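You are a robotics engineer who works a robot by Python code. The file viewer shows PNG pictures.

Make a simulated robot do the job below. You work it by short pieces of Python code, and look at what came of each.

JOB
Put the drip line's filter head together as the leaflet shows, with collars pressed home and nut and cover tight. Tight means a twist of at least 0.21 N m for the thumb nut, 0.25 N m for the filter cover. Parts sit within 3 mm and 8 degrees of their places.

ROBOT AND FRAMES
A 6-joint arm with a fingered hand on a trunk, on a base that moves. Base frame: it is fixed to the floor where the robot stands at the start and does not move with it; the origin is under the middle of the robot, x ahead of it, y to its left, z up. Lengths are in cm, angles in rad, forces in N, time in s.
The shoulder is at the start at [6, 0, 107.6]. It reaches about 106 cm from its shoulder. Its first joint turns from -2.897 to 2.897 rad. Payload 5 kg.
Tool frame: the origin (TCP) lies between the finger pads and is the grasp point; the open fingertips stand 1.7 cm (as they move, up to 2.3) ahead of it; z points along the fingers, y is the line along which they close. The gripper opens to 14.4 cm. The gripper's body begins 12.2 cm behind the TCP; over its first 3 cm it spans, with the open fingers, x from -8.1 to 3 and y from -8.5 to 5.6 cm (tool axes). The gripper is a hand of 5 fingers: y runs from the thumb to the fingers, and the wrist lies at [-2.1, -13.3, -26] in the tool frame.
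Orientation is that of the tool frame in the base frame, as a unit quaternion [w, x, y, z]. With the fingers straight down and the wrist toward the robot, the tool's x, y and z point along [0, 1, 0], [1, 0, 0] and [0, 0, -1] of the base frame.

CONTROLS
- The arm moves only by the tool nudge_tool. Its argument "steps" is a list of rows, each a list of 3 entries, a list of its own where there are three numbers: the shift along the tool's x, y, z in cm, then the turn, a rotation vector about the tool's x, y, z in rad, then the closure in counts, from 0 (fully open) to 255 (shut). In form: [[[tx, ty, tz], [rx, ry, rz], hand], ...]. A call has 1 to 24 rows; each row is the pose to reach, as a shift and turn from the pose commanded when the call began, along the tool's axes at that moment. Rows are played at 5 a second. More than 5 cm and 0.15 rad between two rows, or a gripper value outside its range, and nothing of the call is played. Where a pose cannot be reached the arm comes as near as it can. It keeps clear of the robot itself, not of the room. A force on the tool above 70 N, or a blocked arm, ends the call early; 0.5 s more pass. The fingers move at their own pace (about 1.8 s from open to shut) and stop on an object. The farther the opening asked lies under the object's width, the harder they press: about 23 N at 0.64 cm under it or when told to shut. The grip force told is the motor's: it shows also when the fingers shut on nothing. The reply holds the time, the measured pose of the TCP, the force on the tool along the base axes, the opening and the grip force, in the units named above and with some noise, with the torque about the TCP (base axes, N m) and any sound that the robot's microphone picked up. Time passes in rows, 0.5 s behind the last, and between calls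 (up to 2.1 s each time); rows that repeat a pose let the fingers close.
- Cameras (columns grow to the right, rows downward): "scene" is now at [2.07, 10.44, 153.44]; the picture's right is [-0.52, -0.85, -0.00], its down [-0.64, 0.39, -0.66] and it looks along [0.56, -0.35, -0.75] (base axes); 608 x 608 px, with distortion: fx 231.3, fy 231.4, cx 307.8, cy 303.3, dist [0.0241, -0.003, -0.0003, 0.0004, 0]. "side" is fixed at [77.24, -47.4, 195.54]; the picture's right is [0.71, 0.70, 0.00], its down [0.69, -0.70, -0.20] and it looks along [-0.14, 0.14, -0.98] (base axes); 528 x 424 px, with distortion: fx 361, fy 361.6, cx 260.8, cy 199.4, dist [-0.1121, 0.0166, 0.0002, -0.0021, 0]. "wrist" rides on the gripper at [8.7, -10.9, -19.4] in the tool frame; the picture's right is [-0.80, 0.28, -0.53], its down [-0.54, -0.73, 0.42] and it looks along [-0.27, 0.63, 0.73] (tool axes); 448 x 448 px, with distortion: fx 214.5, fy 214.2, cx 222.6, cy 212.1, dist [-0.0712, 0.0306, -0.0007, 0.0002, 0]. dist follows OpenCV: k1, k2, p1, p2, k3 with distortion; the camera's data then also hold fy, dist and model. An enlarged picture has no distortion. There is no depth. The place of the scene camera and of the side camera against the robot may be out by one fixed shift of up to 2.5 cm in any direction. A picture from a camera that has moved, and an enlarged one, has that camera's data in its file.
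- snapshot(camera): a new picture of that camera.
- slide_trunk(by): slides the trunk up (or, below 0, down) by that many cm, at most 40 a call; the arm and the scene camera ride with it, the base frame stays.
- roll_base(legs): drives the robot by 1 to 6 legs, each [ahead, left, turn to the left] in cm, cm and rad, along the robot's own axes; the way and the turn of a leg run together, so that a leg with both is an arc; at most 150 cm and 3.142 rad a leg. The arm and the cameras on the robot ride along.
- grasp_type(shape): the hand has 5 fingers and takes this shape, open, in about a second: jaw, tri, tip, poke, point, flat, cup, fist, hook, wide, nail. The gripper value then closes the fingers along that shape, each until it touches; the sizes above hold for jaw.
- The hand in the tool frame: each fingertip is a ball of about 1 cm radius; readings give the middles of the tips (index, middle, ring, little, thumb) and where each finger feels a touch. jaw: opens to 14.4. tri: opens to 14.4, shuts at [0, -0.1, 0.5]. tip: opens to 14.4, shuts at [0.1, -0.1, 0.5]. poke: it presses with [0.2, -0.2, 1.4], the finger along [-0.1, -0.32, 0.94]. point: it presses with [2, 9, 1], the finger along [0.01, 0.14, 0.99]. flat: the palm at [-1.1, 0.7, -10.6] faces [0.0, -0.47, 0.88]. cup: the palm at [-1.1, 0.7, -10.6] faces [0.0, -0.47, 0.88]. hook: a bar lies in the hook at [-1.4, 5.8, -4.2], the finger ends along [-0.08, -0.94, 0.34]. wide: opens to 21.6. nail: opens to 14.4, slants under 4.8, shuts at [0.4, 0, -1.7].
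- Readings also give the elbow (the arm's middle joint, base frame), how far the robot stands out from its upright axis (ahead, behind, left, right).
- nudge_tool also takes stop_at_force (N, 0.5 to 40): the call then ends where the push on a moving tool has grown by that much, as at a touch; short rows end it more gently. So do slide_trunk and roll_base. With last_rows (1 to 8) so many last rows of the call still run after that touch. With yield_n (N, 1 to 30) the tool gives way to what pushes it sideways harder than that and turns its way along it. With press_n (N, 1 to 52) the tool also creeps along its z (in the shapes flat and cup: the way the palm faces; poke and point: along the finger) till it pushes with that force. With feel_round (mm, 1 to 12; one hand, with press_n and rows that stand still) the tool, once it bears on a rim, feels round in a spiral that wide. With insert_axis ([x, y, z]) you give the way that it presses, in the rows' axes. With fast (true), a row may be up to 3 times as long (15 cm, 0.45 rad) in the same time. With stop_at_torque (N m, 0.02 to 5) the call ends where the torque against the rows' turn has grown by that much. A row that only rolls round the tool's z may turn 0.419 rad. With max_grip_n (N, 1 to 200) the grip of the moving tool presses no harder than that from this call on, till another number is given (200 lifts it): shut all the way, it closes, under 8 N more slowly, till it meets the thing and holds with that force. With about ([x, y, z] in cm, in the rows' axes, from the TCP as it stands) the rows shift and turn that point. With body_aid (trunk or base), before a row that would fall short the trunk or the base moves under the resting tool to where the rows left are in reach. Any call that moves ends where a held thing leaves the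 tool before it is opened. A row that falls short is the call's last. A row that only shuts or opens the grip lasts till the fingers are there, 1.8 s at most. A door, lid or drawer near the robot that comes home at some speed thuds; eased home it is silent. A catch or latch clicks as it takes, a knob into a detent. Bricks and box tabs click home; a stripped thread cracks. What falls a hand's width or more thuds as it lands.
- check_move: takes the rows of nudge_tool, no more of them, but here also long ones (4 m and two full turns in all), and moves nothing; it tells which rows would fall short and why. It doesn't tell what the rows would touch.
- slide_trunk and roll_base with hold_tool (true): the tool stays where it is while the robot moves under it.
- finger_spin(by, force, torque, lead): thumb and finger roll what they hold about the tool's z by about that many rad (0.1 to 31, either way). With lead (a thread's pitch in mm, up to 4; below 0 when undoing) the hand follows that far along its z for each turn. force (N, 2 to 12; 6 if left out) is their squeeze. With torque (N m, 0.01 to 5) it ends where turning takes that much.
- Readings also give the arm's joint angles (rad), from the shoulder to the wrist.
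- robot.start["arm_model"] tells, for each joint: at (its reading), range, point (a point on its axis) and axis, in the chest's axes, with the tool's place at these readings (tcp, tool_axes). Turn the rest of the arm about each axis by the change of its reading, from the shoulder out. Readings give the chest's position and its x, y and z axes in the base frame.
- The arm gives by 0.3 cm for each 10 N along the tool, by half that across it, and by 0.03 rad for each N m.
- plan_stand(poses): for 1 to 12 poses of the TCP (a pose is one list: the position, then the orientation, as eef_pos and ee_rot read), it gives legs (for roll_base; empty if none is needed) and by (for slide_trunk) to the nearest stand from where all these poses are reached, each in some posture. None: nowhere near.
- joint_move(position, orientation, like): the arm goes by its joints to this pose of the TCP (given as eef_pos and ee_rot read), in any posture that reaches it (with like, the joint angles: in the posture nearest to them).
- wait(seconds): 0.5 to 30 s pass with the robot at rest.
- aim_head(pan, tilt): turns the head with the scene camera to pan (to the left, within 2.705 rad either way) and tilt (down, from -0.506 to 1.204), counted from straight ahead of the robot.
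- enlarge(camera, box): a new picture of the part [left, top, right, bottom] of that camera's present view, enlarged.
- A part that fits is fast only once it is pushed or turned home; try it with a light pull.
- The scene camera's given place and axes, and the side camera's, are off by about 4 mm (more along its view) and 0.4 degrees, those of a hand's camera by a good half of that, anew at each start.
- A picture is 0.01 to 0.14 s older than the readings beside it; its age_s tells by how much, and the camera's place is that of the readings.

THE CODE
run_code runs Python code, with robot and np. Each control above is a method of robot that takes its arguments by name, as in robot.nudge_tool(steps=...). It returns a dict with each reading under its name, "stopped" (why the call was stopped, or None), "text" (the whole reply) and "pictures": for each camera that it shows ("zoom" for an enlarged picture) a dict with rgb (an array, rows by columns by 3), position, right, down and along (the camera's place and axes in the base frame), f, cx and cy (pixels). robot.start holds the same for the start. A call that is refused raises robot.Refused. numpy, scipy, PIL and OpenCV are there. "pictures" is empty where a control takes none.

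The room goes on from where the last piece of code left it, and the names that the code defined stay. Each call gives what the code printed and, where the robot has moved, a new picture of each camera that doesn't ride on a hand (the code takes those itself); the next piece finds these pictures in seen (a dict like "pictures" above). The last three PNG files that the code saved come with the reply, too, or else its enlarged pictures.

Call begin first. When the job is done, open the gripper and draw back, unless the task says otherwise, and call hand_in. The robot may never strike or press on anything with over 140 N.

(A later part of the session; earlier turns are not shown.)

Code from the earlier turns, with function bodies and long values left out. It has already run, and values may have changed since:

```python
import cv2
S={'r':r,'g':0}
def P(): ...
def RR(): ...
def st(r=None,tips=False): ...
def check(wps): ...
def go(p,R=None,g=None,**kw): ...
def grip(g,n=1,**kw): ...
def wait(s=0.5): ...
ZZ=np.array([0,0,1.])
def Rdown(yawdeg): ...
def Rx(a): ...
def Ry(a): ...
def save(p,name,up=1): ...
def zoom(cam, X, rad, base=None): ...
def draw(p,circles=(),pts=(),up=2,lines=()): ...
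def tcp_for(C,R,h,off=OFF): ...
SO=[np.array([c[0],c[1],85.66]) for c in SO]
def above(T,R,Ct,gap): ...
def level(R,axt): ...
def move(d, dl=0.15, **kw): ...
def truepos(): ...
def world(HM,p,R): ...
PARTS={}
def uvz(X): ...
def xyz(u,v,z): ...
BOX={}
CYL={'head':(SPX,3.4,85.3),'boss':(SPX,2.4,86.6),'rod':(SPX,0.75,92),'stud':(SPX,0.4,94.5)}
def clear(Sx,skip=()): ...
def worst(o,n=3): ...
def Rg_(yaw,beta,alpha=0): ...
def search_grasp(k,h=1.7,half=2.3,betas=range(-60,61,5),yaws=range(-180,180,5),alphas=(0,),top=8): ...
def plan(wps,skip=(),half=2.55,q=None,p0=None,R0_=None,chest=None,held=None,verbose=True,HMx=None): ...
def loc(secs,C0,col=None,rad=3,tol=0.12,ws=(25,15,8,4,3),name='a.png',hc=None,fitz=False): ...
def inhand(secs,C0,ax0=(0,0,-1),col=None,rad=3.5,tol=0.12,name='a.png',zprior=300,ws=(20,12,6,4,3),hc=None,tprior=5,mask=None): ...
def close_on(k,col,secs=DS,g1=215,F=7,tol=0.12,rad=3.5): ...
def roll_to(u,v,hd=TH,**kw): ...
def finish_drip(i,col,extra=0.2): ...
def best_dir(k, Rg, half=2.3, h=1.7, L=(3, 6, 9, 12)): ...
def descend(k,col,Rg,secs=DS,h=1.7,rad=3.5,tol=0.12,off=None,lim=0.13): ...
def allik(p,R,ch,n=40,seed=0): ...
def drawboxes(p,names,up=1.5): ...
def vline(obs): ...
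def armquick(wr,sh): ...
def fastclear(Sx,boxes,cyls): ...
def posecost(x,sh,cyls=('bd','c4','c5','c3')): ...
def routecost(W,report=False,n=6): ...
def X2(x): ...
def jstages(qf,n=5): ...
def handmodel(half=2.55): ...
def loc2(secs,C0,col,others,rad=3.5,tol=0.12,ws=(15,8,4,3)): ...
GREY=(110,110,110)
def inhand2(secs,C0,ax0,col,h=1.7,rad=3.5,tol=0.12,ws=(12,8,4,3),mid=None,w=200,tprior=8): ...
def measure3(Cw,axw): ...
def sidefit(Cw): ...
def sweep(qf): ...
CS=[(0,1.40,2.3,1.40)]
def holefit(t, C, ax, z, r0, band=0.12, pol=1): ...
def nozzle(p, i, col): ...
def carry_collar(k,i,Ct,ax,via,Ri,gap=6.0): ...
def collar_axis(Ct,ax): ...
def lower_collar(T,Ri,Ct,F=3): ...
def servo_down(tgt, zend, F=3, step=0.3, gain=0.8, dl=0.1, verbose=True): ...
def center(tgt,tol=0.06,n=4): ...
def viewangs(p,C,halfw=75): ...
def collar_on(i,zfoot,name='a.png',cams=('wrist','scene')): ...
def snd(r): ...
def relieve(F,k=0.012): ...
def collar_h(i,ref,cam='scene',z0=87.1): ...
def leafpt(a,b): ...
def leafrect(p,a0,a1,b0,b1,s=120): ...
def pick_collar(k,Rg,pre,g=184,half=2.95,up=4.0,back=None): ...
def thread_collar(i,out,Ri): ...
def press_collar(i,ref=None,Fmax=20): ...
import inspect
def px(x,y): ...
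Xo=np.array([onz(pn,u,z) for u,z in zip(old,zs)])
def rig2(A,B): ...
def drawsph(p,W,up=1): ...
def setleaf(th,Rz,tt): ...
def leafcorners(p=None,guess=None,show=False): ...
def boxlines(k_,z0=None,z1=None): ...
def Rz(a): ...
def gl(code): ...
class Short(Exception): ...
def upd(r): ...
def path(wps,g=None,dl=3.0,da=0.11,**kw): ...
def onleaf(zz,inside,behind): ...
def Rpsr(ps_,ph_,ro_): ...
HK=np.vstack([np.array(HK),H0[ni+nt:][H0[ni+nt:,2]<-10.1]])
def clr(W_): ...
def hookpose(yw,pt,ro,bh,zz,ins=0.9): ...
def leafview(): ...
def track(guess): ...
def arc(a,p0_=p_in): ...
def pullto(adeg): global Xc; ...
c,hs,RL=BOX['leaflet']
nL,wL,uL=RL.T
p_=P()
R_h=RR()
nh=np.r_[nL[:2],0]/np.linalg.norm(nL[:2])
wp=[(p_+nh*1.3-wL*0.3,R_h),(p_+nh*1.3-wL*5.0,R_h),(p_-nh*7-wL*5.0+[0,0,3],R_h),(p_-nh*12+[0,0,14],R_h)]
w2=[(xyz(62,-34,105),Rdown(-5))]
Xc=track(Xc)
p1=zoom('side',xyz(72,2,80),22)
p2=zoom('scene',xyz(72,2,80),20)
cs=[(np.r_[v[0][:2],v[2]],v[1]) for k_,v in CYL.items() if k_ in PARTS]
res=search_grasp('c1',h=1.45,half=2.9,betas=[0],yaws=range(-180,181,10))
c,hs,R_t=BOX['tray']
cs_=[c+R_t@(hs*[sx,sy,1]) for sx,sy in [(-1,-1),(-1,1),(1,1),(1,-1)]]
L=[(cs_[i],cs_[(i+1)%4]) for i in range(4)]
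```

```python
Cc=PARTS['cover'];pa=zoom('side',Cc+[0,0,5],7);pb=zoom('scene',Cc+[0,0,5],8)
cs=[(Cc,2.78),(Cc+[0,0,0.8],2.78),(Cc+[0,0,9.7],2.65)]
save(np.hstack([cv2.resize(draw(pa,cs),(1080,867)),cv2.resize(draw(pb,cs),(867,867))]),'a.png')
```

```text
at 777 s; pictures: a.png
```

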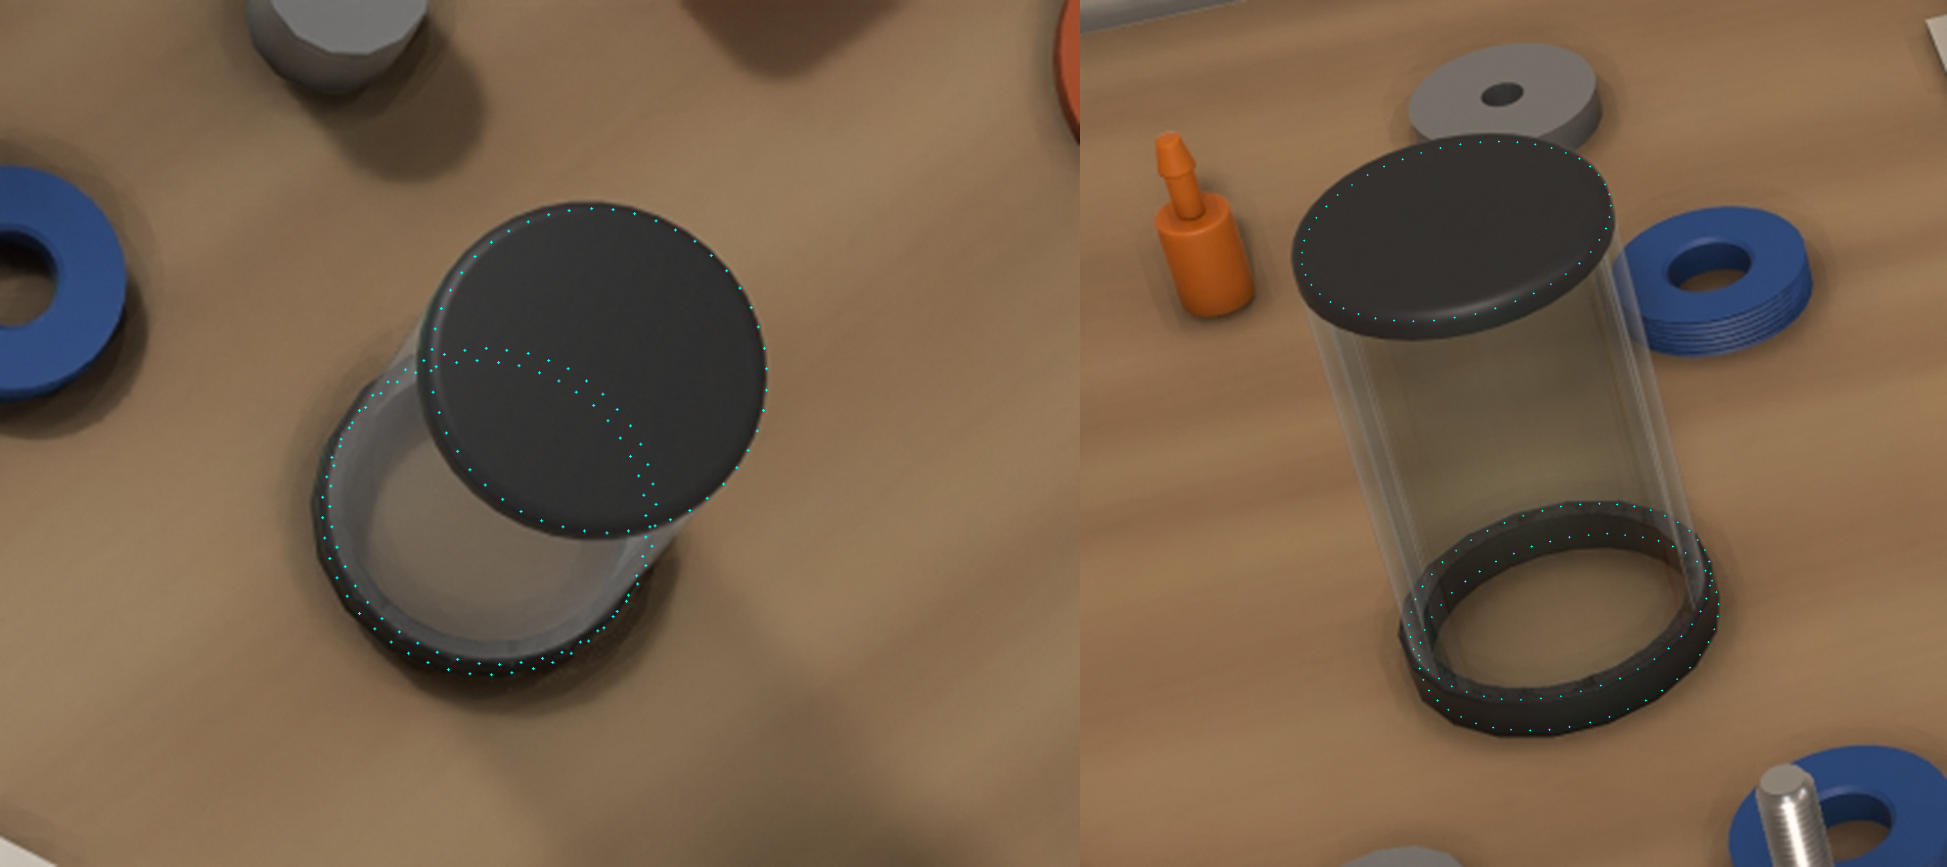

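```python
CYL['cover']=(PARTS['cover']+[-0.05,0.03,0],2.88,89.85);BOX['tray']=(xyz(64.2,13.9,81.3),np.array([5.7,6.8,1.3]),BOX['tray'][2])
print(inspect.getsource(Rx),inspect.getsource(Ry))
res=search_grasp('c1',h=1.45,half=2.9,betas=range(-40,31,10),yaws=range(-70,61,10),alphas=(-16,-8,0,8,16))
for al in (0,8,-8,16,-16):
    rr=sorted([r for r in res if r[3]==al],key=lambda r:-r[0])
    for r in rr[:6]: print(round(r[0],1),r[1:])
    print()
```

```text
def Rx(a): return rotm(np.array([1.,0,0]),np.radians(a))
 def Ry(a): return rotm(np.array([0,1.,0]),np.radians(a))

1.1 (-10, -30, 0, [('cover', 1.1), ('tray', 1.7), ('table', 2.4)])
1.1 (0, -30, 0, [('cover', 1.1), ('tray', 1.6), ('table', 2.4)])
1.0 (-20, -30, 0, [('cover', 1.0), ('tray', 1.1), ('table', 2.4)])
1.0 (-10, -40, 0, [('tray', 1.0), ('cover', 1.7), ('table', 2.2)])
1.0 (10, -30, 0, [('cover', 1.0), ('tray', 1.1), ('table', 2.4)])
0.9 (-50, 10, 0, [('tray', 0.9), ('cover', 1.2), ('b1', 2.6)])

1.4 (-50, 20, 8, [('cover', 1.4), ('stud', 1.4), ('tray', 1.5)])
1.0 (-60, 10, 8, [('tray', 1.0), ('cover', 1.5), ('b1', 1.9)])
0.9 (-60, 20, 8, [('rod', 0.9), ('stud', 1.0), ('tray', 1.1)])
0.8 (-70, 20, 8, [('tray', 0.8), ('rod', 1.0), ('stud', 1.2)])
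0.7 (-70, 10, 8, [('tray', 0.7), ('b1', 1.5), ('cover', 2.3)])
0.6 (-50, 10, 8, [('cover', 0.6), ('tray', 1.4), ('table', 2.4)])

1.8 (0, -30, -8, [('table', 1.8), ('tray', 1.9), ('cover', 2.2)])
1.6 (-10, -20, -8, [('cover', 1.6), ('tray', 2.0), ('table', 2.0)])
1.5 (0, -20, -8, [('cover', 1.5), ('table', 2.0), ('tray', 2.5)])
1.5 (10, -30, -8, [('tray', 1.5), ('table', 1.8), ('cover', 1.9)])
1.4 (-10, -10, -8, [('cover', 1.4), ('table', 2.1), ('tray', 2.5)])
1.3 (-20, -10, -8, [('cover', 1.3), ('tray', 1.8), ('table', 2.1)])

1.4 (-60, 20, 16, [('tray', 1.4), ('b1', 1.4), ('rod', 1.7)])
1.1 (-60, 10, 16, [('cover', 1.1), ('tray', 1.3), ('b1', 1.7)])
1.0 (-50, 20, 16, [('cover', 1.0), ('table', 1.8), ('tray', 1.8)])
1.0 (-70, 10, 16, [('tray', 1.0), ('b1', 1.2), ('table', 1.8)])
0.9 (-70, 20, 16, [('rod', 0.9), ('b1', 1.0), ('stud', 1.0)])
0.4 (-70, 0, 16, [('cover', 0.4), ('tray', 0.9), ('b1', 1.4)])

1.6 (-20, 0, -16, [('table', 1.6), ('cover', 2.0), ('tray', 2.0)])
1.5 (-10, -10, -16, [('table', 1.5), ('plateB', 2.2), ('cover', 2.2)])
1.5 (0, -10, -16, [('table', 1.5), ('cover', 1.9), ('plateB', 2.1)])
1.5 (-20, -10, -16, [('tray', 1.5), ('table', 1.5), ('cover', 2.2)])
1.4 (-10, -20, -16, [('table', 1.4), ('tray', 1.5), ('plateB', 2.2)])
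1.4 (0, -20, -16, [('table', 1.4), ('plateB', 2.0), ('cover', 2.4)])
at 777 s; pictures: none, as the robot has not moved
```

```python
k='c1';Rg=Rg_(-10,-14,-8);tg=tcp_for(PARTS[k],Rg,1.45,np.array([0.03,0.03,0.5]));back=xyz(-1.0,0.5,4)
pre=[(xyz(62,-15,106),Rg),(tg+xyz(-2,1,22),Rg),(tg+xyz(-1.5,1,12),Rg)]
ok=plan(pre+[(tg+back,Rg),(tg,Rg)],skip=(k,),half=2.95);print(check(pre+[(tg,Rg)])[:200])
if ok:
    path(pre,dl=2.5);r=go(tg+back,Rg,dl=0.8,stop_at_force=3);wait(.5);st(tips=True)
    Cn=loc(CS,PARTS[k],GREY,tol=0.05,name=None)
    pa=zoom('side',P()+[2,0,4],10);pb=zoom('scene',P()+[2,0,2],10)
    save(np.hstack([cv2.resize(S['im'],(600,600)),cv2.resize(pa['rgb'],(747,600)),cv2.resize(pb['rgb'],(600,600))]),'a.png')
```

```text
0 ok  err 0.0 step 0.11 J6 1.00 marg 0.78 hand [('stud', 14.7), ('gus1', 15.6), ('d4n', 15.7)] arm [('table', 27.7), ('door', 28.1)] [-0.15 -0.24  1.79 -0.71  1.03  0.01]
1 ok  err 0.0 step 0.05 J6 1.04 marg 0.79 hand [('stud', 10.4), ('rod', 12.3), ('cover', 14.1)] arm [('table', 27.7), ('stud', 28.1)] [-0.56 -0.    1.6  -1.04  1.25  0.4 ]
2 ok  err 0.0 step 0.05 J6 1.03 marg 0.75 hand [('cover', 5.7), ('rod', 9.1), ('stud', 9.1)] arm [('stud', 19.9), ('rod', 21.9)] [-0.56  0.03  1.82 -1.08  1.03  0.66]
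3 ok  err 0.0 step 0.05 J6 0.87 marg 0.62 hand [('cover', 3.1), ('tray', 3.7), ('plateB', 4.4)] arm [('stud', 12.9), ('rod', 14.6)] [-0.54  0.09  1.94 -1.17  0.87  0.9 ]
4 ok  err 0.0 step 0.04 J6 0.79 marg 0.59 hand [('table', 1.4), ('cover', 1.6), ('tray', 2.2)] arm [('stud', 9.4), ('rod', 11.0)] [-0.52  0.15  1.97 -1.24  0.79  1.02]
every row is in reach
fingertips at the last pose, as now bent (base frame): [[68.6, -6.9, 81.8], [64.1, -5.6, 88.6], [63.2, -7.3, 90.1], [62.6, -8.6, 91.5], [62.6, -5.8, 81.1]]
t 786.1 p [64.76, -5.55, 86.09] q [0.129, 0.764, 0.63, -0.051] F [-0.16, -0.16, 0.21] T [-0.01, 0.01, 0.0] w 3.94 gf 0.0 stop None
    tips [[0.04, 3.03, 0.64], [-1.32, -0.59, -6.68], [-3.47, -0.95, -7.77], [-5.19, -1.18, -8.79], [-0.07, -3.15, 0.42]] J [-0.541, 0.093, 0.0, 1.939, -1.166, 0.871, 0.887]
loc [65.846 -6.344 80.02 ] (0.95, [156], 0.65)
at 786 s; pictures: scene, side, a.png
```

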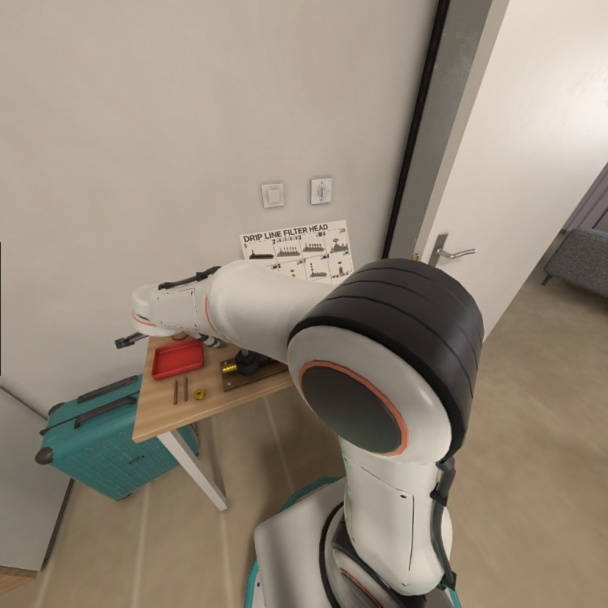

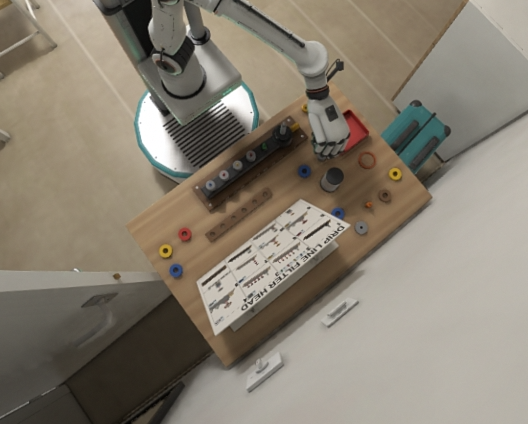

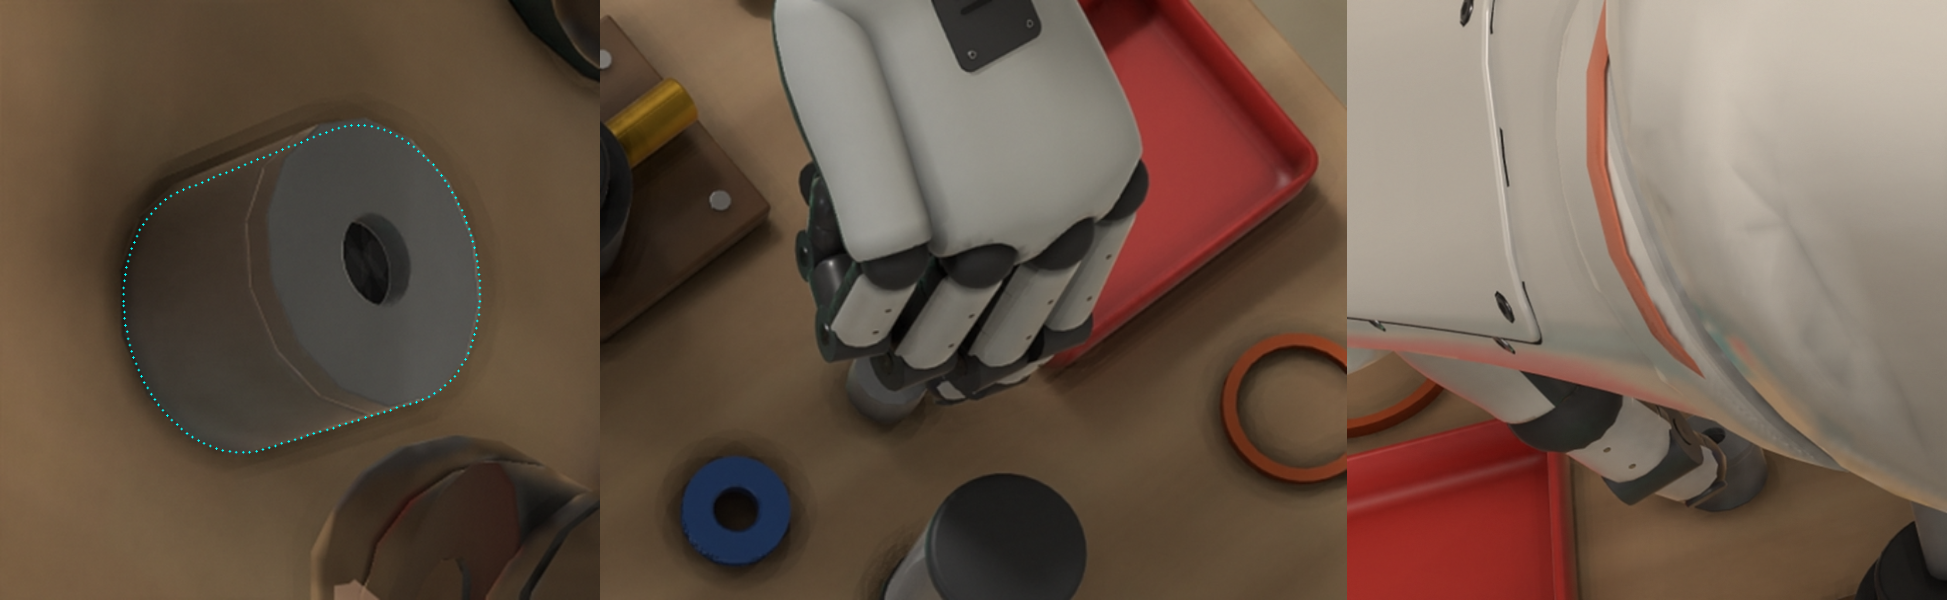

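```python
PARTS[k]=Cn;offc=np.array([0.03,0.03,0.5])
ok=descend(k,GREY,Rg,secs=CS,h=1.45,tol=0.05,off=offc);im0=S['im']
pa=zoom('side',P()+[2,0,4],10)
if ok:
    Ct,ax=close_on(k,GREY,secs=CS,g1=193,F=10,tol=0.05);got=(Ct,ax)
    if S['r']['grasp_force']>4 and S['r']['gripper_width']>1.8: move(back*0.7,dl=0.6)
save(np.hstack([cv2.resize(im0,(600,600)),cv2.resize(S['im'],(600,600)),cv2.resize(pa['rgb'],(747,600))]),'a.png')
```

```text
STOPPED stopped in row 8: the force on the tool changed by as much as was asked; the commanded pose now lies on the row's line, as far along as the tool got
stopped in row 8: the force on the tool changed by as much as was asked; the commanded pose now lies on the row's line, as far along as the tool got
t 789.1 p [65.57, -6.08, 82.28] q [0.131, 0.765, 0.629, -0.047] F [0.73, 0.15, 0.55] T [0.0, 0.03, 0.0] w 3.94 gf 0.0 stop None
    {'touch': [None, None, None, None, [0.47, -3.59, 1.85]]}
at 789 s; pictures: scene, side, a.png
```

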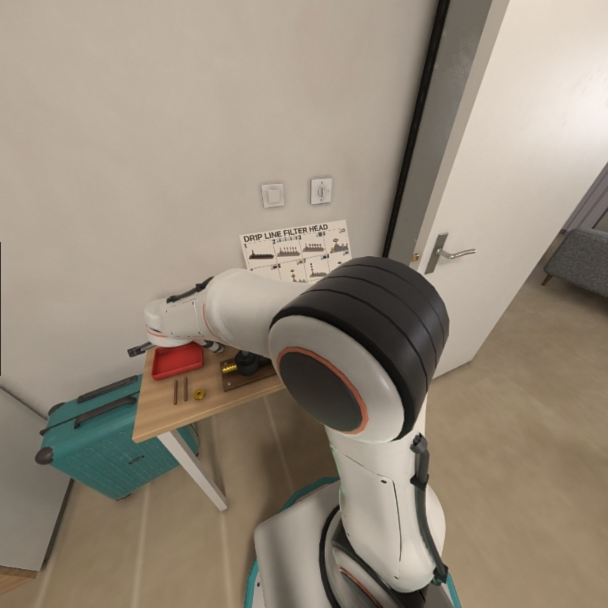

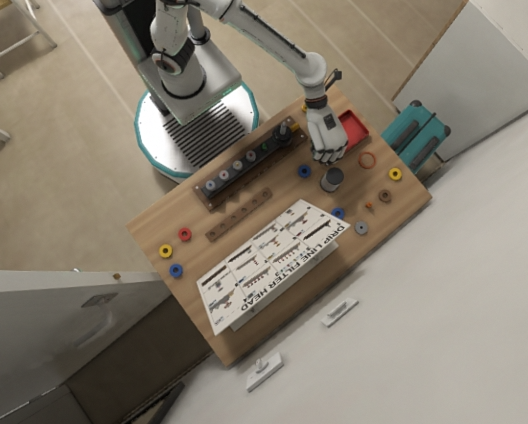

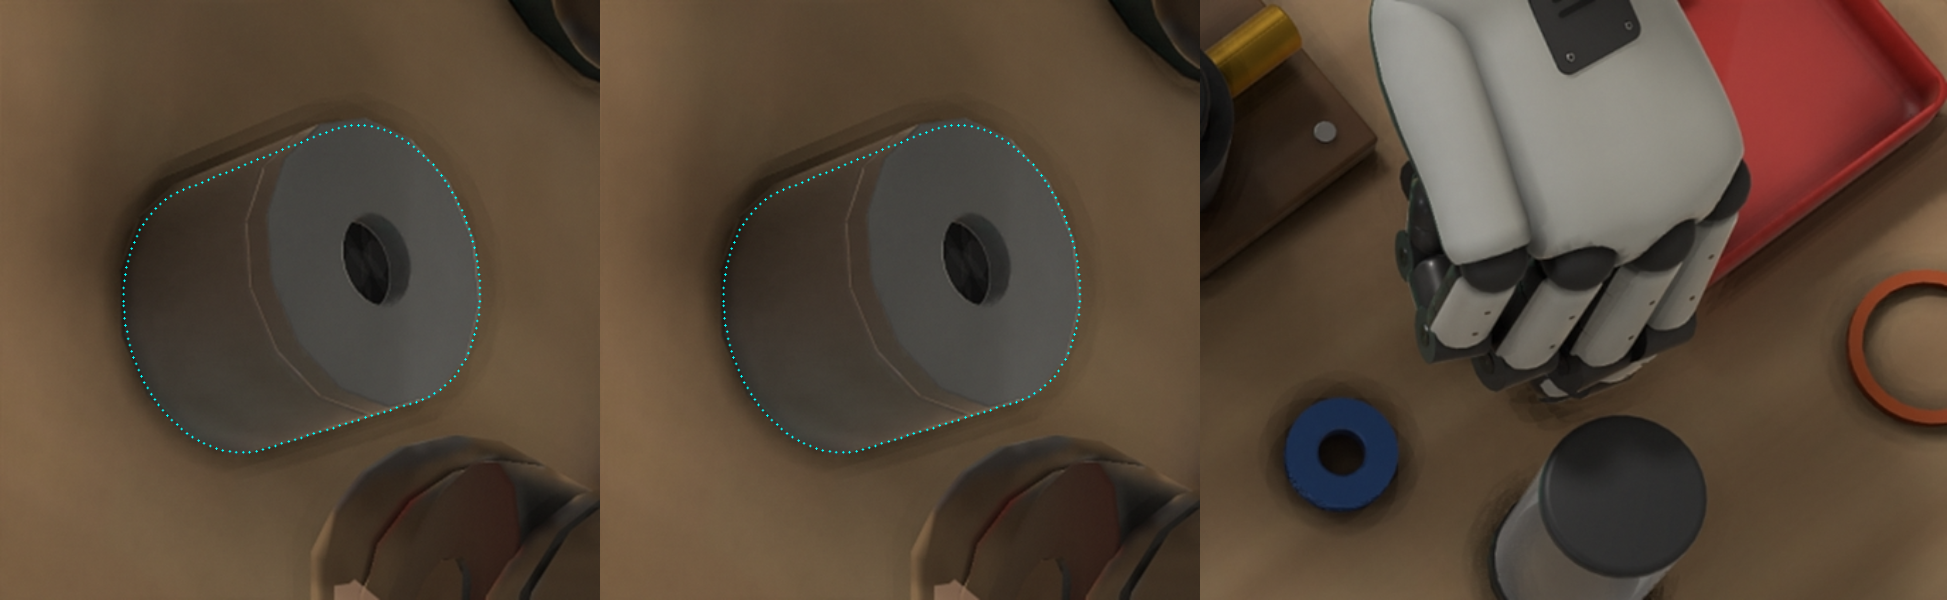

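```python
for y,b,a in [(-10,-14,-8),(-10,-16,-4),(-10,-20,-4),(-8,-24,-3),(-15,-18,-4)]:
    R_g=Rg_(y,b,a);t_=tcp_for(PARTS[k],R_g,1.6,offc);W_=world(handmodel(2.95)[0],t_,R_g)
    print(y,b,a,worst(clear(W_,skip=(k,'table'))),'nail z %.2f'%(t_+R_g@[0.47,-3.59,1.85])[2])
```

```text
-10 -14 -8 [('cover', 1.6), ('tray', 2.3), ('plateB', 2.6)] nail z 79.71
-10 -16 -4 [('cover', 1.2), ('tray', 2.3), ('plateB', 2.8)] nail z 79.95
-10 -20 -4 [('cover', 1.3), ('tray', 2.1), ('plateB', 2.8)] nail z 79.95
-8 -24 -3 [('cover', 1.3), ('tray', 2.1), ('plateB', 2.8)] nail z 80.02
-15 -18 -4 [('cover', 1.4), ('tray', 1.9), ('plateB', 2.9)] nail z 79.95
at 789 s; pictures: none, as the robot has not moved
```

```python
Rg=Rg_(-15,-18,-4);tg=tcp_for(PARTS[k],Rg,1.75,offc)
move([0,0,0.5],dl=0.25);go(tg+[0,0,0.7],Rg,dl=0.3,da=0.02,stop_at_force=3);wait(.5)
ok=descend(k,GREY,Rg,secs=CS,h=1.75,tol=0.05,off=offc);im0=S['im']
pa=zoom('side',P()+[2,0,4],10)
if ok:
    Ct,ax=close_on(k,GREY,secs=CS,g1=193,F=10,tol=0.05);got=(Ct,ax)
    if S['r']['grasp_force']>4 and S['r']['gripper_width']>1.8: move(back*0.7,dl=0.6)
save(np.hstack([cv2.resize(im0,(600,600)),cv2.resize(S['im'],(600,600)),cv2.resize(pa['rgb'],(747,600))]),'a.png')
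```

```text
loc [65.768 -6.063 80.02 ] (0.5, [110], 0.75)
  offset in tool [ 0.267 -0.116 -0.16 ]
loc [65.686 -5.989 80.02 ] (0.49, [111], 0.73)
  offset in tool [ 0.063 -0.093 -0.082]
loc [65.784 -6.222 80.02 ] (1.15, [116], 0.68)
  offset in tool [-0.084  0.151  0.288]
at 796 s; pictures: scene, side, a.png
```

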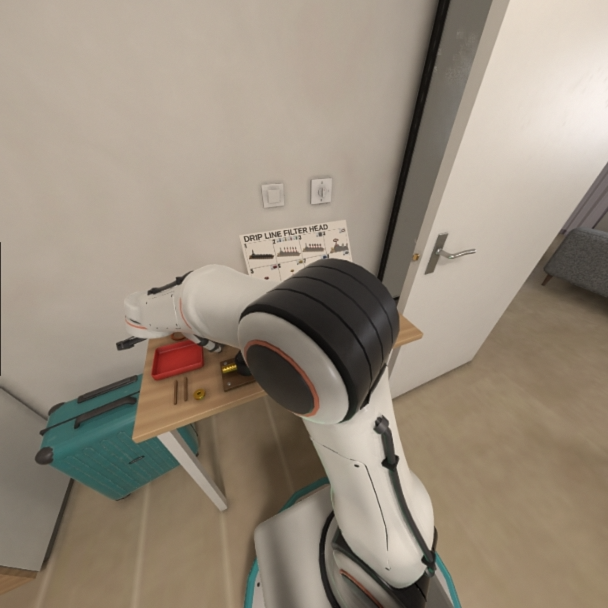

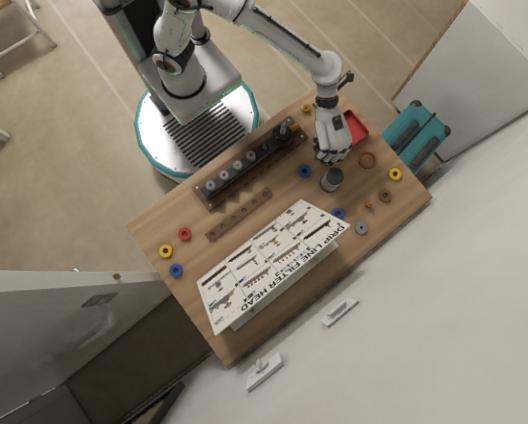

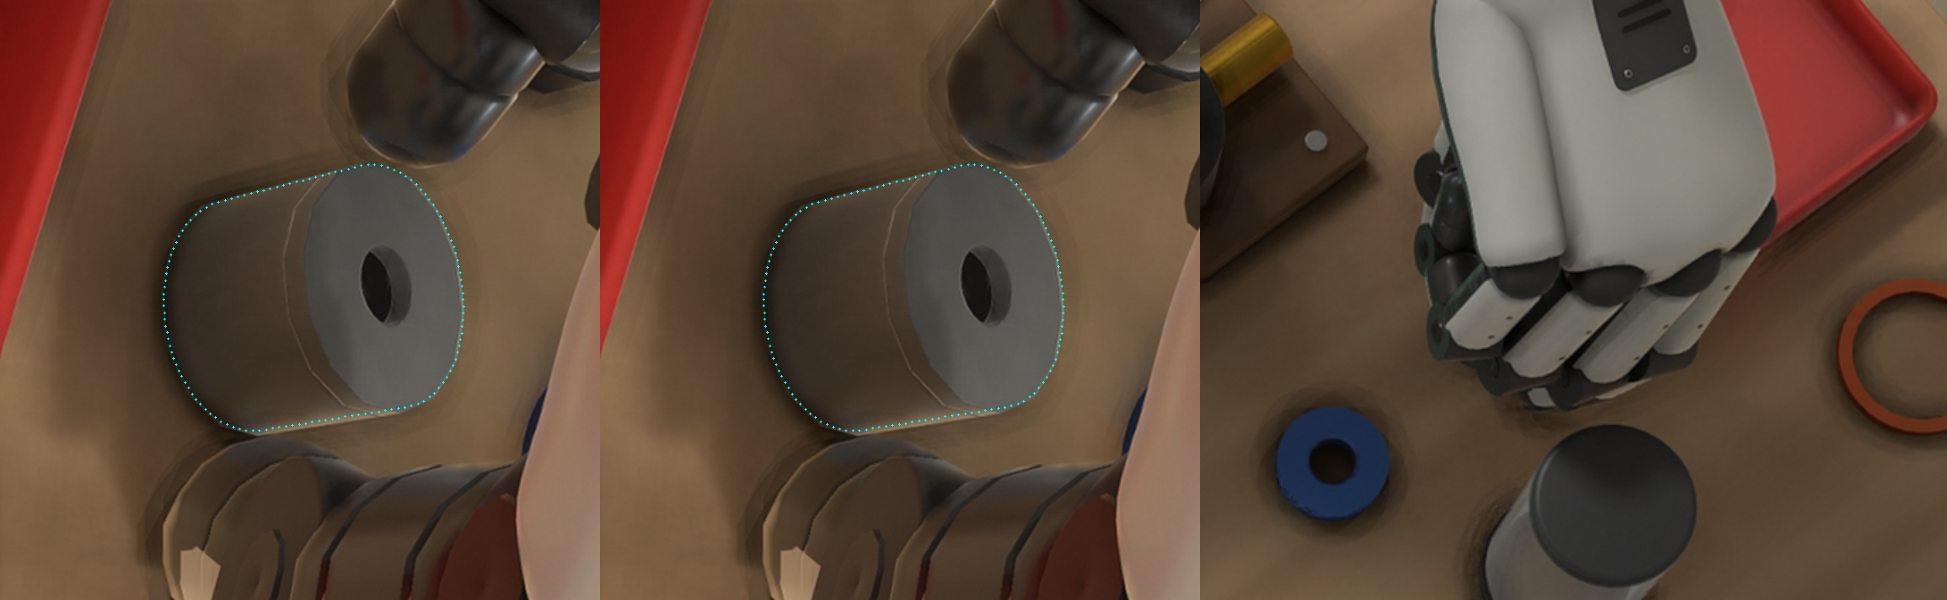

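```python
wait(.5);st()
Ct=RR().T@(PARTS[k]-P());ax=RR().T@ZZ
Ct,ax=inhand(CS,Ct,ax,GREY,name=None,tol=0.05);d=Ct+ax*1.7-offc;print('offset tool',d,'world',RR()@d,'foot z',(P()+RR()@Ct)[2])
save(S['im'],'a.png')
```

```text
t 796.0 p [65.64, -5.88, 82.49] q [0.12, 0.786, 0.598, -0.104] F [0.18, -0.1, 0.08] T [0.0, -0.04, 0.05] w 3.94 gf 0.1 stop None
inhand C [ 0.674 -0.188  2.025] ax [-0.284  0.044 -0.958] tilt deg 1.8 (0.45, [116], 0.88)
offset tool [ 0.162 -0.143 -0.104] world [-0.094  0.217  0.04 ] foot z 80.34850445842945
at 796 s; pictures: scene, side, a.png
```

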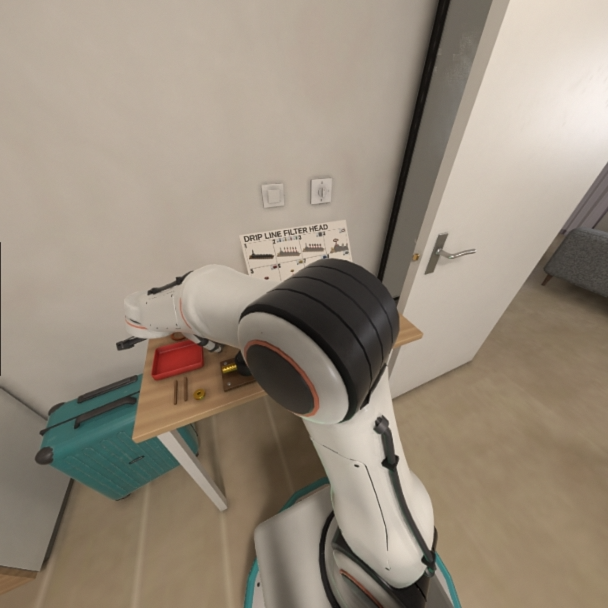

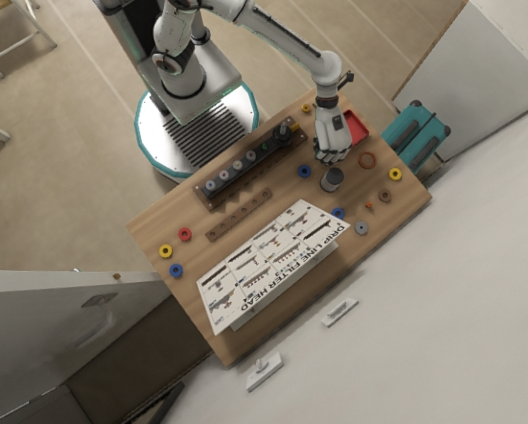

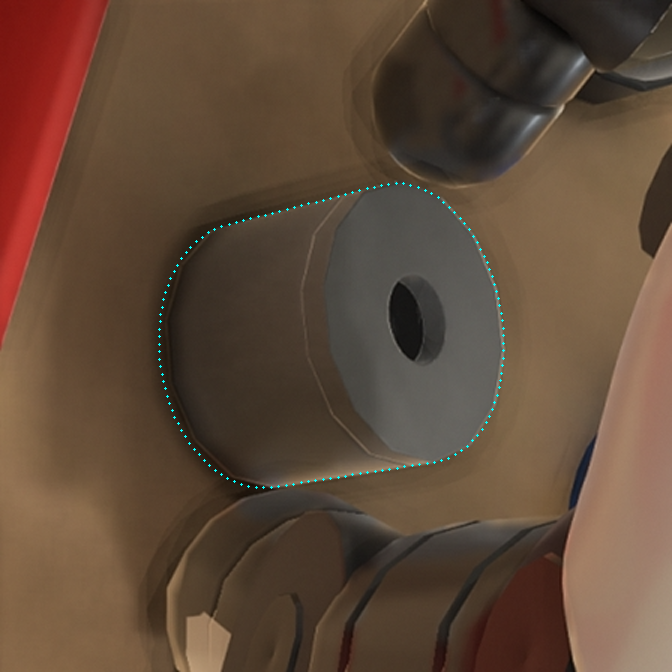

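```python
move([0,0,-0.17],dl=0.1,stop_at_force=3);wait(.5);st()
PARTS[k]=np.array([65.74,-6.1,80.02])
Ct,ax=close_on(k,GREY,secs=CS,g1=193,F=10,tol=0.05);im0=S['im']
if S['r']['grasp_force']>4 and S['r']['gripper_width']>1.8:
    move(back*0.8,dl=0.6);wait(1);st(tips=True);Ct,ax=inhand(CS,Ct,ax,GREY,name=None,tol=0.05,tprior=30);got=(Ct,ax)
save(np.hstack([im0,S['im']]),'a.png')
```

```text
t 797.4 p [65.57, -5.88, 82.13] q [0.12, 0.786, 0.598, -0.104] F [-0.19, 0.09, -0.09] T [-0.01, 0.0, -0.01] w 3.94 gf 0.0 stop None
t 800.2 p [65.61, -5.89, 82.13] q [0.12, 0.786, 0.598, -0.104] F [0.07, -0.06, 0.01] T [-0.01, -0.02, -0.01] w 2.22 gf 9.9 stop None
    {'touch': [[0.06, 1.35, 0.53], None, None, None, [0.03, -1.3, 0.47]], "joints allow a turn about the tool's z of": [1.745, -2.618]}
    tips [[-0.06, 2.18, 0.5], [-1.23, -0.35, -8.24], [-3.55, -0.99, -9.15], [-5.17, -0.78, -9.99], [0.05, -2.22, 0.39]] J [-0.553, 0.237, 0.0, 1.836, -1.182, 1.005, 0.869]
inhand C [0.305 0.01  2.124] ax [-0.288  0.026 -0.957] tilt deg 2.5 (0.49, [96], 0.84)
t 802.9 p [65.01, -5.31, 85.32] q [0.119, 0.785, 0.598, -0.105] F [-0.22, 0.06, -0.01] T [-0.02, 0.05, -0.01] w 2.22 gf 10.1 stop None
    {'touch': [[0.11, 1.41, 0.52], None, None, None, [0.02, -1.28, 0.48]]}
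    tips [[-0.06, 2.18, 0.5], [-1.19, -0.35, -8.32], [-3.54, -0.72, -9.21], [-5.19, -0.7, -10.04], [0.05, -2.22, 0.39]] J [-0.569, 0.192, 0.0, 1.81, -1.157, 1.072, 0.789]
inhand C [ 0.328 -0.079  2.115] ax [-0.328  0.101 -0.939] tilt deg 2.7 (0.6, [105], 0.89)
at 803 s; pictures: scene, side, a.png
```

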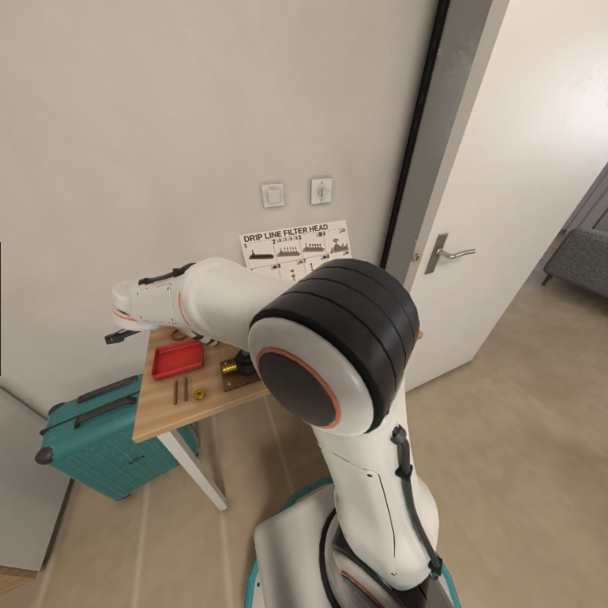

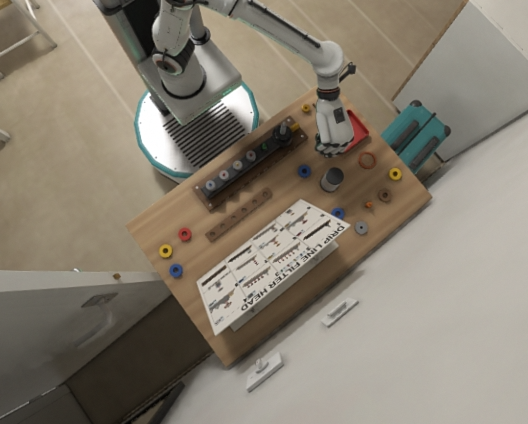

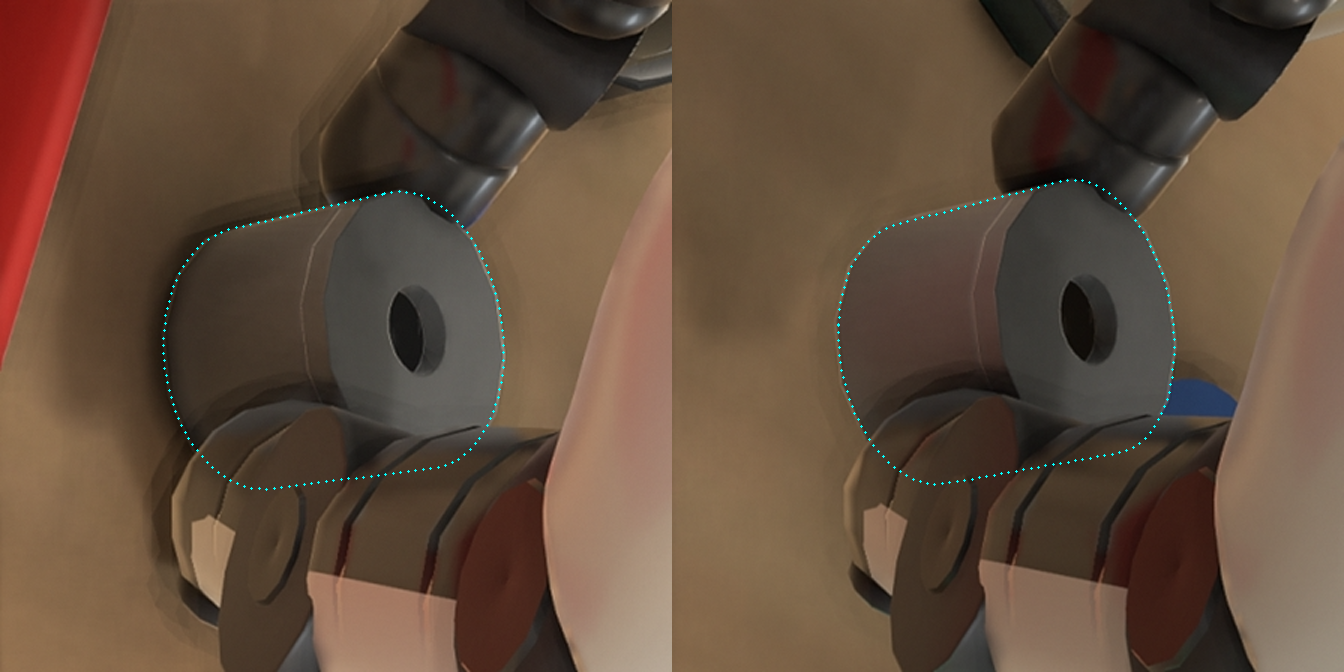

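```python
CYL.pop('c1',None);held=np.array([np.r_[Ct+ax*1.2,1.6]])
for yaw in (-30,-15,0,15,30,45):
    Ri=level(Rg_(yaw,-18,-4),ax)
    wp=[(tg+xyz(-1.5,1,12),Rg),(tg+xyz(-2,0,19),Rg),(above(SO[0],Ri,Ct,15),Ri),(above(SO[0],Ri,Ct,6),Ri),(above(SO[0],Ri,Ct,-1),Ri)]
    print('yaw',yaw);plan(wp,skip=('so0','d0','d0n','bar'),half=2.3,held=held)
```

```text
yaw -30
0 ok  err 0.0 step 0.05 J6 1.10 marg 0.78 hand [('cover', 3.3), ('tray', 3.9), ('plateB', 5.9)] arm [('stud', 16.0), ('rod', 17.7)] [-0.58  0.12  1.68 -1.12  1.24  0.57]
1 ok  err 0.0 step 0.05 J6 1.28 marg 0.91 hand [('cover', 7.2), ('stud', 10.0), ('rod', 10.2)] arm [('stud', 23.2), ('rod', 25.2)] [-0.56  0.08  1.55 -1.11  1.38  0.39]
2 ok  err 0.0 step 0.04 J6 1.40 marg 0.68 hand [('stud', 6.2), ('rod', 8.5), ('cover', 12.0)] arm [('stud', 27.1), ('table', 27.7)] [-0.47 -0.27  1.89 -1.24  1.54  0.45]
3 ok  err 0.0 step 0.05 J6 1.35 marg 0.47 hand [('stud', 3.8), ('rod', 4.4), ('d1n', 4.8)] arm [('stud', 19.5), ('rod', 21.6)] [-0.47 -0.25  2.09 -1.23  1.35  0.7 ]
4 ok  err 0.0 step 0.05 J6 1.21 marg 0.35 hand [('stud', 0.8), ('rod', 1.1), ('head', 2.1)] arm [('stud', 13.7), ('rod', 15.5)] [-0.47 -0.19  2.22 -1.26  1.21  0.9 ]
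yaw -15
0 ok  err 0.0 step 0.05 J6 1.10 marg 0.78 hand [('cover', 3.3), ('tray', 3.9), ('plateB', 5.9)] arm [('stud', 16.0), ('rod', 17.7)] [-0.58  0.12  1.68 -1.12  1.24  0.57]
1 ok  err 0.0 step 0.05 J6 1.28 marg 0.91 hand [('cover', 7.2), ('stud', 10.0), ('rod', 10.2)] arm [('stud', 23.2), ('rod', 25.2)] [-0.56  0.08  1.55 -1.11  1.38  0.39]
2 ok  err 0.0 step 0.06 J6 1.28 marg 0.58 hand [('stud', 6.2), ('rod', 8.5), ('cover', 12.0)] arm [('stud', 26.9), ('table', 27.7)] [-0.41 -0.38  1.98 -1.06  1.28  0.28]
3 ok  err 0.0 step 0.05 J6 1.08 marg 0.37 hand [('d1n', 4.8), ('stud', 5.0), ('rod', 5.1)] arm [('stud', 20.5), ('rod', 22.4)] [-0.41 -0.37  2.19 -1.09  1.08  0.52]
4 ok  err 0.0 step 0.06 J6 0.94 marg 0.24 hand [('stud', 1.9), ('k1', 2.2), ('so1', 2.5)] arm [('stud', 14.9), ('rod', 16.6)] [-0.41 -0.31  2.32 -1.17  0.94  0.75]
yaw 0
0 ok  err 0.0 step 0.05 J6 1.10 marg 0.78 hand [('cover', 3.3), ('tray', 3.9), ('plateB', 5.9)] arm [('stud', 16.0), ('rod', 17.7)] [-0.58  0.12  1.68 -1.12  1.24  0.57]
1 ok  err 0.0 step 0.05 J6 1.28 marg 0.91 hand [('cover', 7.2), ('stud', 10.0), ('rod', 10.2)] arm [('stud', 23.2), ('rod', 25.2)] [-0.56  0.08  1.55 -1.11  1.38  0.39]
2 ok  err 0.0 step 0.08 J6 1.05 marg 0.52 hand [('stud', 6.2), ('rod', 8.5), ('cover', 12.0)] arm [('stud', 26.7), ('table', 27.7)] [-0.3  -0.47  2.05 -0.78  1.05 -0.03]
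3 ok  err 0.0 step 0.05 J6 0.82 marg 0.30 hand [('d1n', 4.8), ('stud', 4.8), ('rod', 5.1)] arm [('stud', 21.6), ('rod', 23.4)] [-0.3  -0.47  2.26 -0.83  0.82  0.2 ]
4 ok  err 0.0 step 0.07 J6 0.65 marg 0.16 hand [('stud', 1.6), ('k1', 2.2), ('so1', 2.5)] arm [('stud', 16.3), ('rod', 17.8)] [-0.3  -0.41  2.4  -0.95  0.65  0.45]
yaw 15
0 ok  err 0.0 step 0.05 J6 1.10 marg 0.78 hand [('cover', 3.3), ('tray', 3.9), ('plateB', 5.9)] arm [('stud', 16.0), ('rod', 17.7)] [-0.58  0.12  1.68 -1.12  1.24  0.57]
1 ok  err 0.0 step 0.05 J6 1.28 marg 0.91 hand [('cover', 7.2), ('stud', 10.0), ('rod', 10.2)] arm [('stud', 23.2), ('rod', 25.2)] [-0.56  0.08  1.55 -1.11  1.38  0.39]
2 ok  err 0.0 step 0.19 J6 0.91 marg 0.48 hand [('stud', 6.2), ('rod', 8.5), ('cover', 12.0)] arm [('stud', 26.5), ('table', 27.7)] [-0.15 -0.52  2.08 -0.37  0.91 -0.53]
3 ok  err 0.0 step 0.05 J6 0.65 marg 0.27 hand [('stud', 4.0), ('rod', 4.8), ('d1n', 4.8)] arm [('stud', 22.7), ('rod', 24.5)] [-0.15 -0.52  2.3  -0.34  0.65 -0.4 ]
4 ok  err 0.0 step 0.06 J6 0.43 marg 0.13 hand [('stud', 0.8), ('rod', 1.7), ('k1', 2.2)] arm [('stud', 17.6), ('rod', 19.1)] [-0.15 -0.47  2.44 -0.36  0.43 -0.25]
yaw 30
0 ok  err 0.0 step 0.05 J6 1.10 marg 0.78 hand [('cover', 3.3), ('tray', 3.9), ('plateB', 5.9)] arm [('stud', 16.0), ('rod', 17.7)] [-0.58  0.12  1.68 -1.12  1.24  0.57]
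1 ok  err 0.0 step 0.05 J6 1.28 marg 0.91 hand [('cover', 7.2), ('stud', 10.0), ('rod', 10.2)] arm [('stud', 23.2), ('rod', 25.2)] [-0.56  0.08  1.55 -1.11  1.38  0.39]
2 ok  err 0.0 step 0.25 J6 0.87 marg 0.49 hand [('stud', 6.3), ('rod', 8.5), ('cover', 11.9)] arm [('stud', 26.3), ('table', 27.7)] [ 0.02 -0.52  2.08  0.05  0.95 -1.14]
3 ok  err 0.0 step 0.05 J6 0.70 marg 0.27 hand [('stud', 3.3), ('rod', 4.2), ('d1n', 4.8)] arm [('stud', 23.8), ('rod', 25.5)] [ 0.02 -0.51  2.3   0.21  0.7  -1.19]
4 ok  err 0.0 step 0.06 J6 0.50 marg 0.13 hand [('stud', 0.5), ('rod', 1.0), ('k1', 1.9)] arm [('stud', 18.9), ('rod', 20.3)] [ 0.02 -0.46  2.44  0.41  0.5  -1.3 ]
yaw 45
0 ok  err 0.0 step 0.05 J6 1.10 marg 0.78 hand [('cover', 3.3), ('tray', 3.9), ('plateB', 5.9)] arm [('stud', 16.0), ('rod', 17.7)] [-0.58  0.12  1.68 -1.12  1.24  0.57]
1 ok  err 0.0 step 0.05 J6 1.28 marg 0.91 hand [('cover', 7.2), ('stud', 10.0), ('rod', 10.2)] arm [('stud', 23.2), ('rod', 25.2)] [-0.56  0.08  1.55 -1.11  1.38  0.39]
2 ok  err 0.0 step 0.22 J6 0.85 marg 0.53 hand [('stud', 6.4), ('rod', 8.5), ('cover', 11.8)] arm [('stud', 26.2), ('table', 27.7)] [ 0.17 -0.46  2.04  0.29  1.15 -1.69]
3 ok  err 0.0 step 0.05 J6 0.94 marg 0.31 hand [('stud', 2.8), ('rod', 3.8), ('d1n', 4.5)] arm [('stud', 24.8), ('d2n', 25.7)] [ 0.16 -0.45  2.25  0.47  0.94 -1.79]
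4 ok  err 0.0 step 0.06 J6 0.78 marg 0.18 hand [('rod', 0.8), ('stud', 0.9), ('k1', 1.2)] arm [('d2n', 19.7), ('d1n', 19.8)] [ 0.16 -0.4   2.39  0.66  0.78 -1.95]
at 803 s; pictures: none, as the robot has not moved
```

```python
path([(tg+xyz(-1.5,1,12),Rg),(tg+xyz(-2,0,20),Rg)],dl=1.5)
r=roll_to(-2,10);r=upd(robot.aim_head(pan=-0.35,tilt=0.7));st()
for yaw in (-15,-8):
    Ri=level(Rg_(yaw,-18,-4),ax)
    wp=[(above(SO[0],Ri,Ct,16),Ri),(above(SO[0],Ri,Ct,6),Ri),(above(SO[0],Ri,Ct,-1),Ri)]
    print('yaw',yaw);plan(wp,skip=('so0','d0','d0n','bar'),half=2.3,held=held);print(check(wp)[:150])
```

```text
[-0.09, 11.2, -0.123] [-1.549 11.093  0.   ] None [-0.41, 10.8, 89.73]
t 808.5 p [61.86, 20.87, 102.29] q [0.124, 0.788, 0.594, -0.103] F [0.5, 0.0, -0.4] T [0.03, 0.02, -0.01] w 2.22 gf 9.7 stop None
    {'touch': [[0.09, 1.39, 0.55], None, None, None, [-0.04, -1.3, 0.53]]}
yaw -15
0 ok  err 0.0 step 0.07 J6 0.85 marg 0.70 hand [('stud', 6.5), ('rod', 9.0), ('d1n', 13.4)] arm [('stud', 29.3), ('rod', 31.4)] [ 0.38 -0.24  1.84 -0.35  0.85 -0.51]
1 ok  err 0.0 step 0.06 J6 0.57 marg 0.50 hand [('d1n', 4.8), ('stud', 5.0), ('rod', 5.1)] arm [('stud', 20.5), ('rod', 22.4)] [ 0.38 -0.22  2.07 -0.33  0.57 -0.37]
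2 ok  err 0.0 step 0.05 J6 0.36 marg 0.37 hand [('stud', 1.9), ('k1', 2.2), ('so1', 2.5)] arm [('stud', 14.9), ('rod', 16.6)] [ 0.38 -0.16  2.19 -0.38  0.36 -0.21]
every row is in reach
fingertips at the last pose, as now bent (base frame): [[53.3, -18.8, 86.6], [50.6, -16.2, 95.0], [49.6, -18.0, 96.6], [49.1, -1
yaw -8
0 ok  err 0.0 step 0.09 J6 0.85 marg 0.68 hand [('stud', 6.5), ('rod', 9.0), ('d1n', 13.4)] arm [('stud', 29.5), ('rod', 31.6)] [ 0.44 -0.24  1.85 -0.16  0.85 -0.78]
1 ok  err 0.0 step 0.06 J6 0.56 marg 0.49 hand [('d1n', 4.8), ('rod', 5.1), ('k1', 5.3)] arm [('stud', 21.0), ('rod', 22.9)] [ 0.44 -0.22  2.07 -0.05  0.56 -0.74]
2 ok  err 0.0 step 0.05 J6 0.35 marg 0.37 hand [('stud', 1.7), ('k1', 2.2), ('so1', 2.5)] arm [('stud', 15.5), ('rod', 17.1)] [ 0.44 -0.17  2.2   0.06  0.35 -0.74]
every row is in reach
fingertips at the last pose, as now bent (base frame): [[53.4, -18.6, 86.6], [50.4, -16.3, 95.0], [49.5, -18.2, 96.6], [49.2, -1
at 809 s; pictures: scene, side
```

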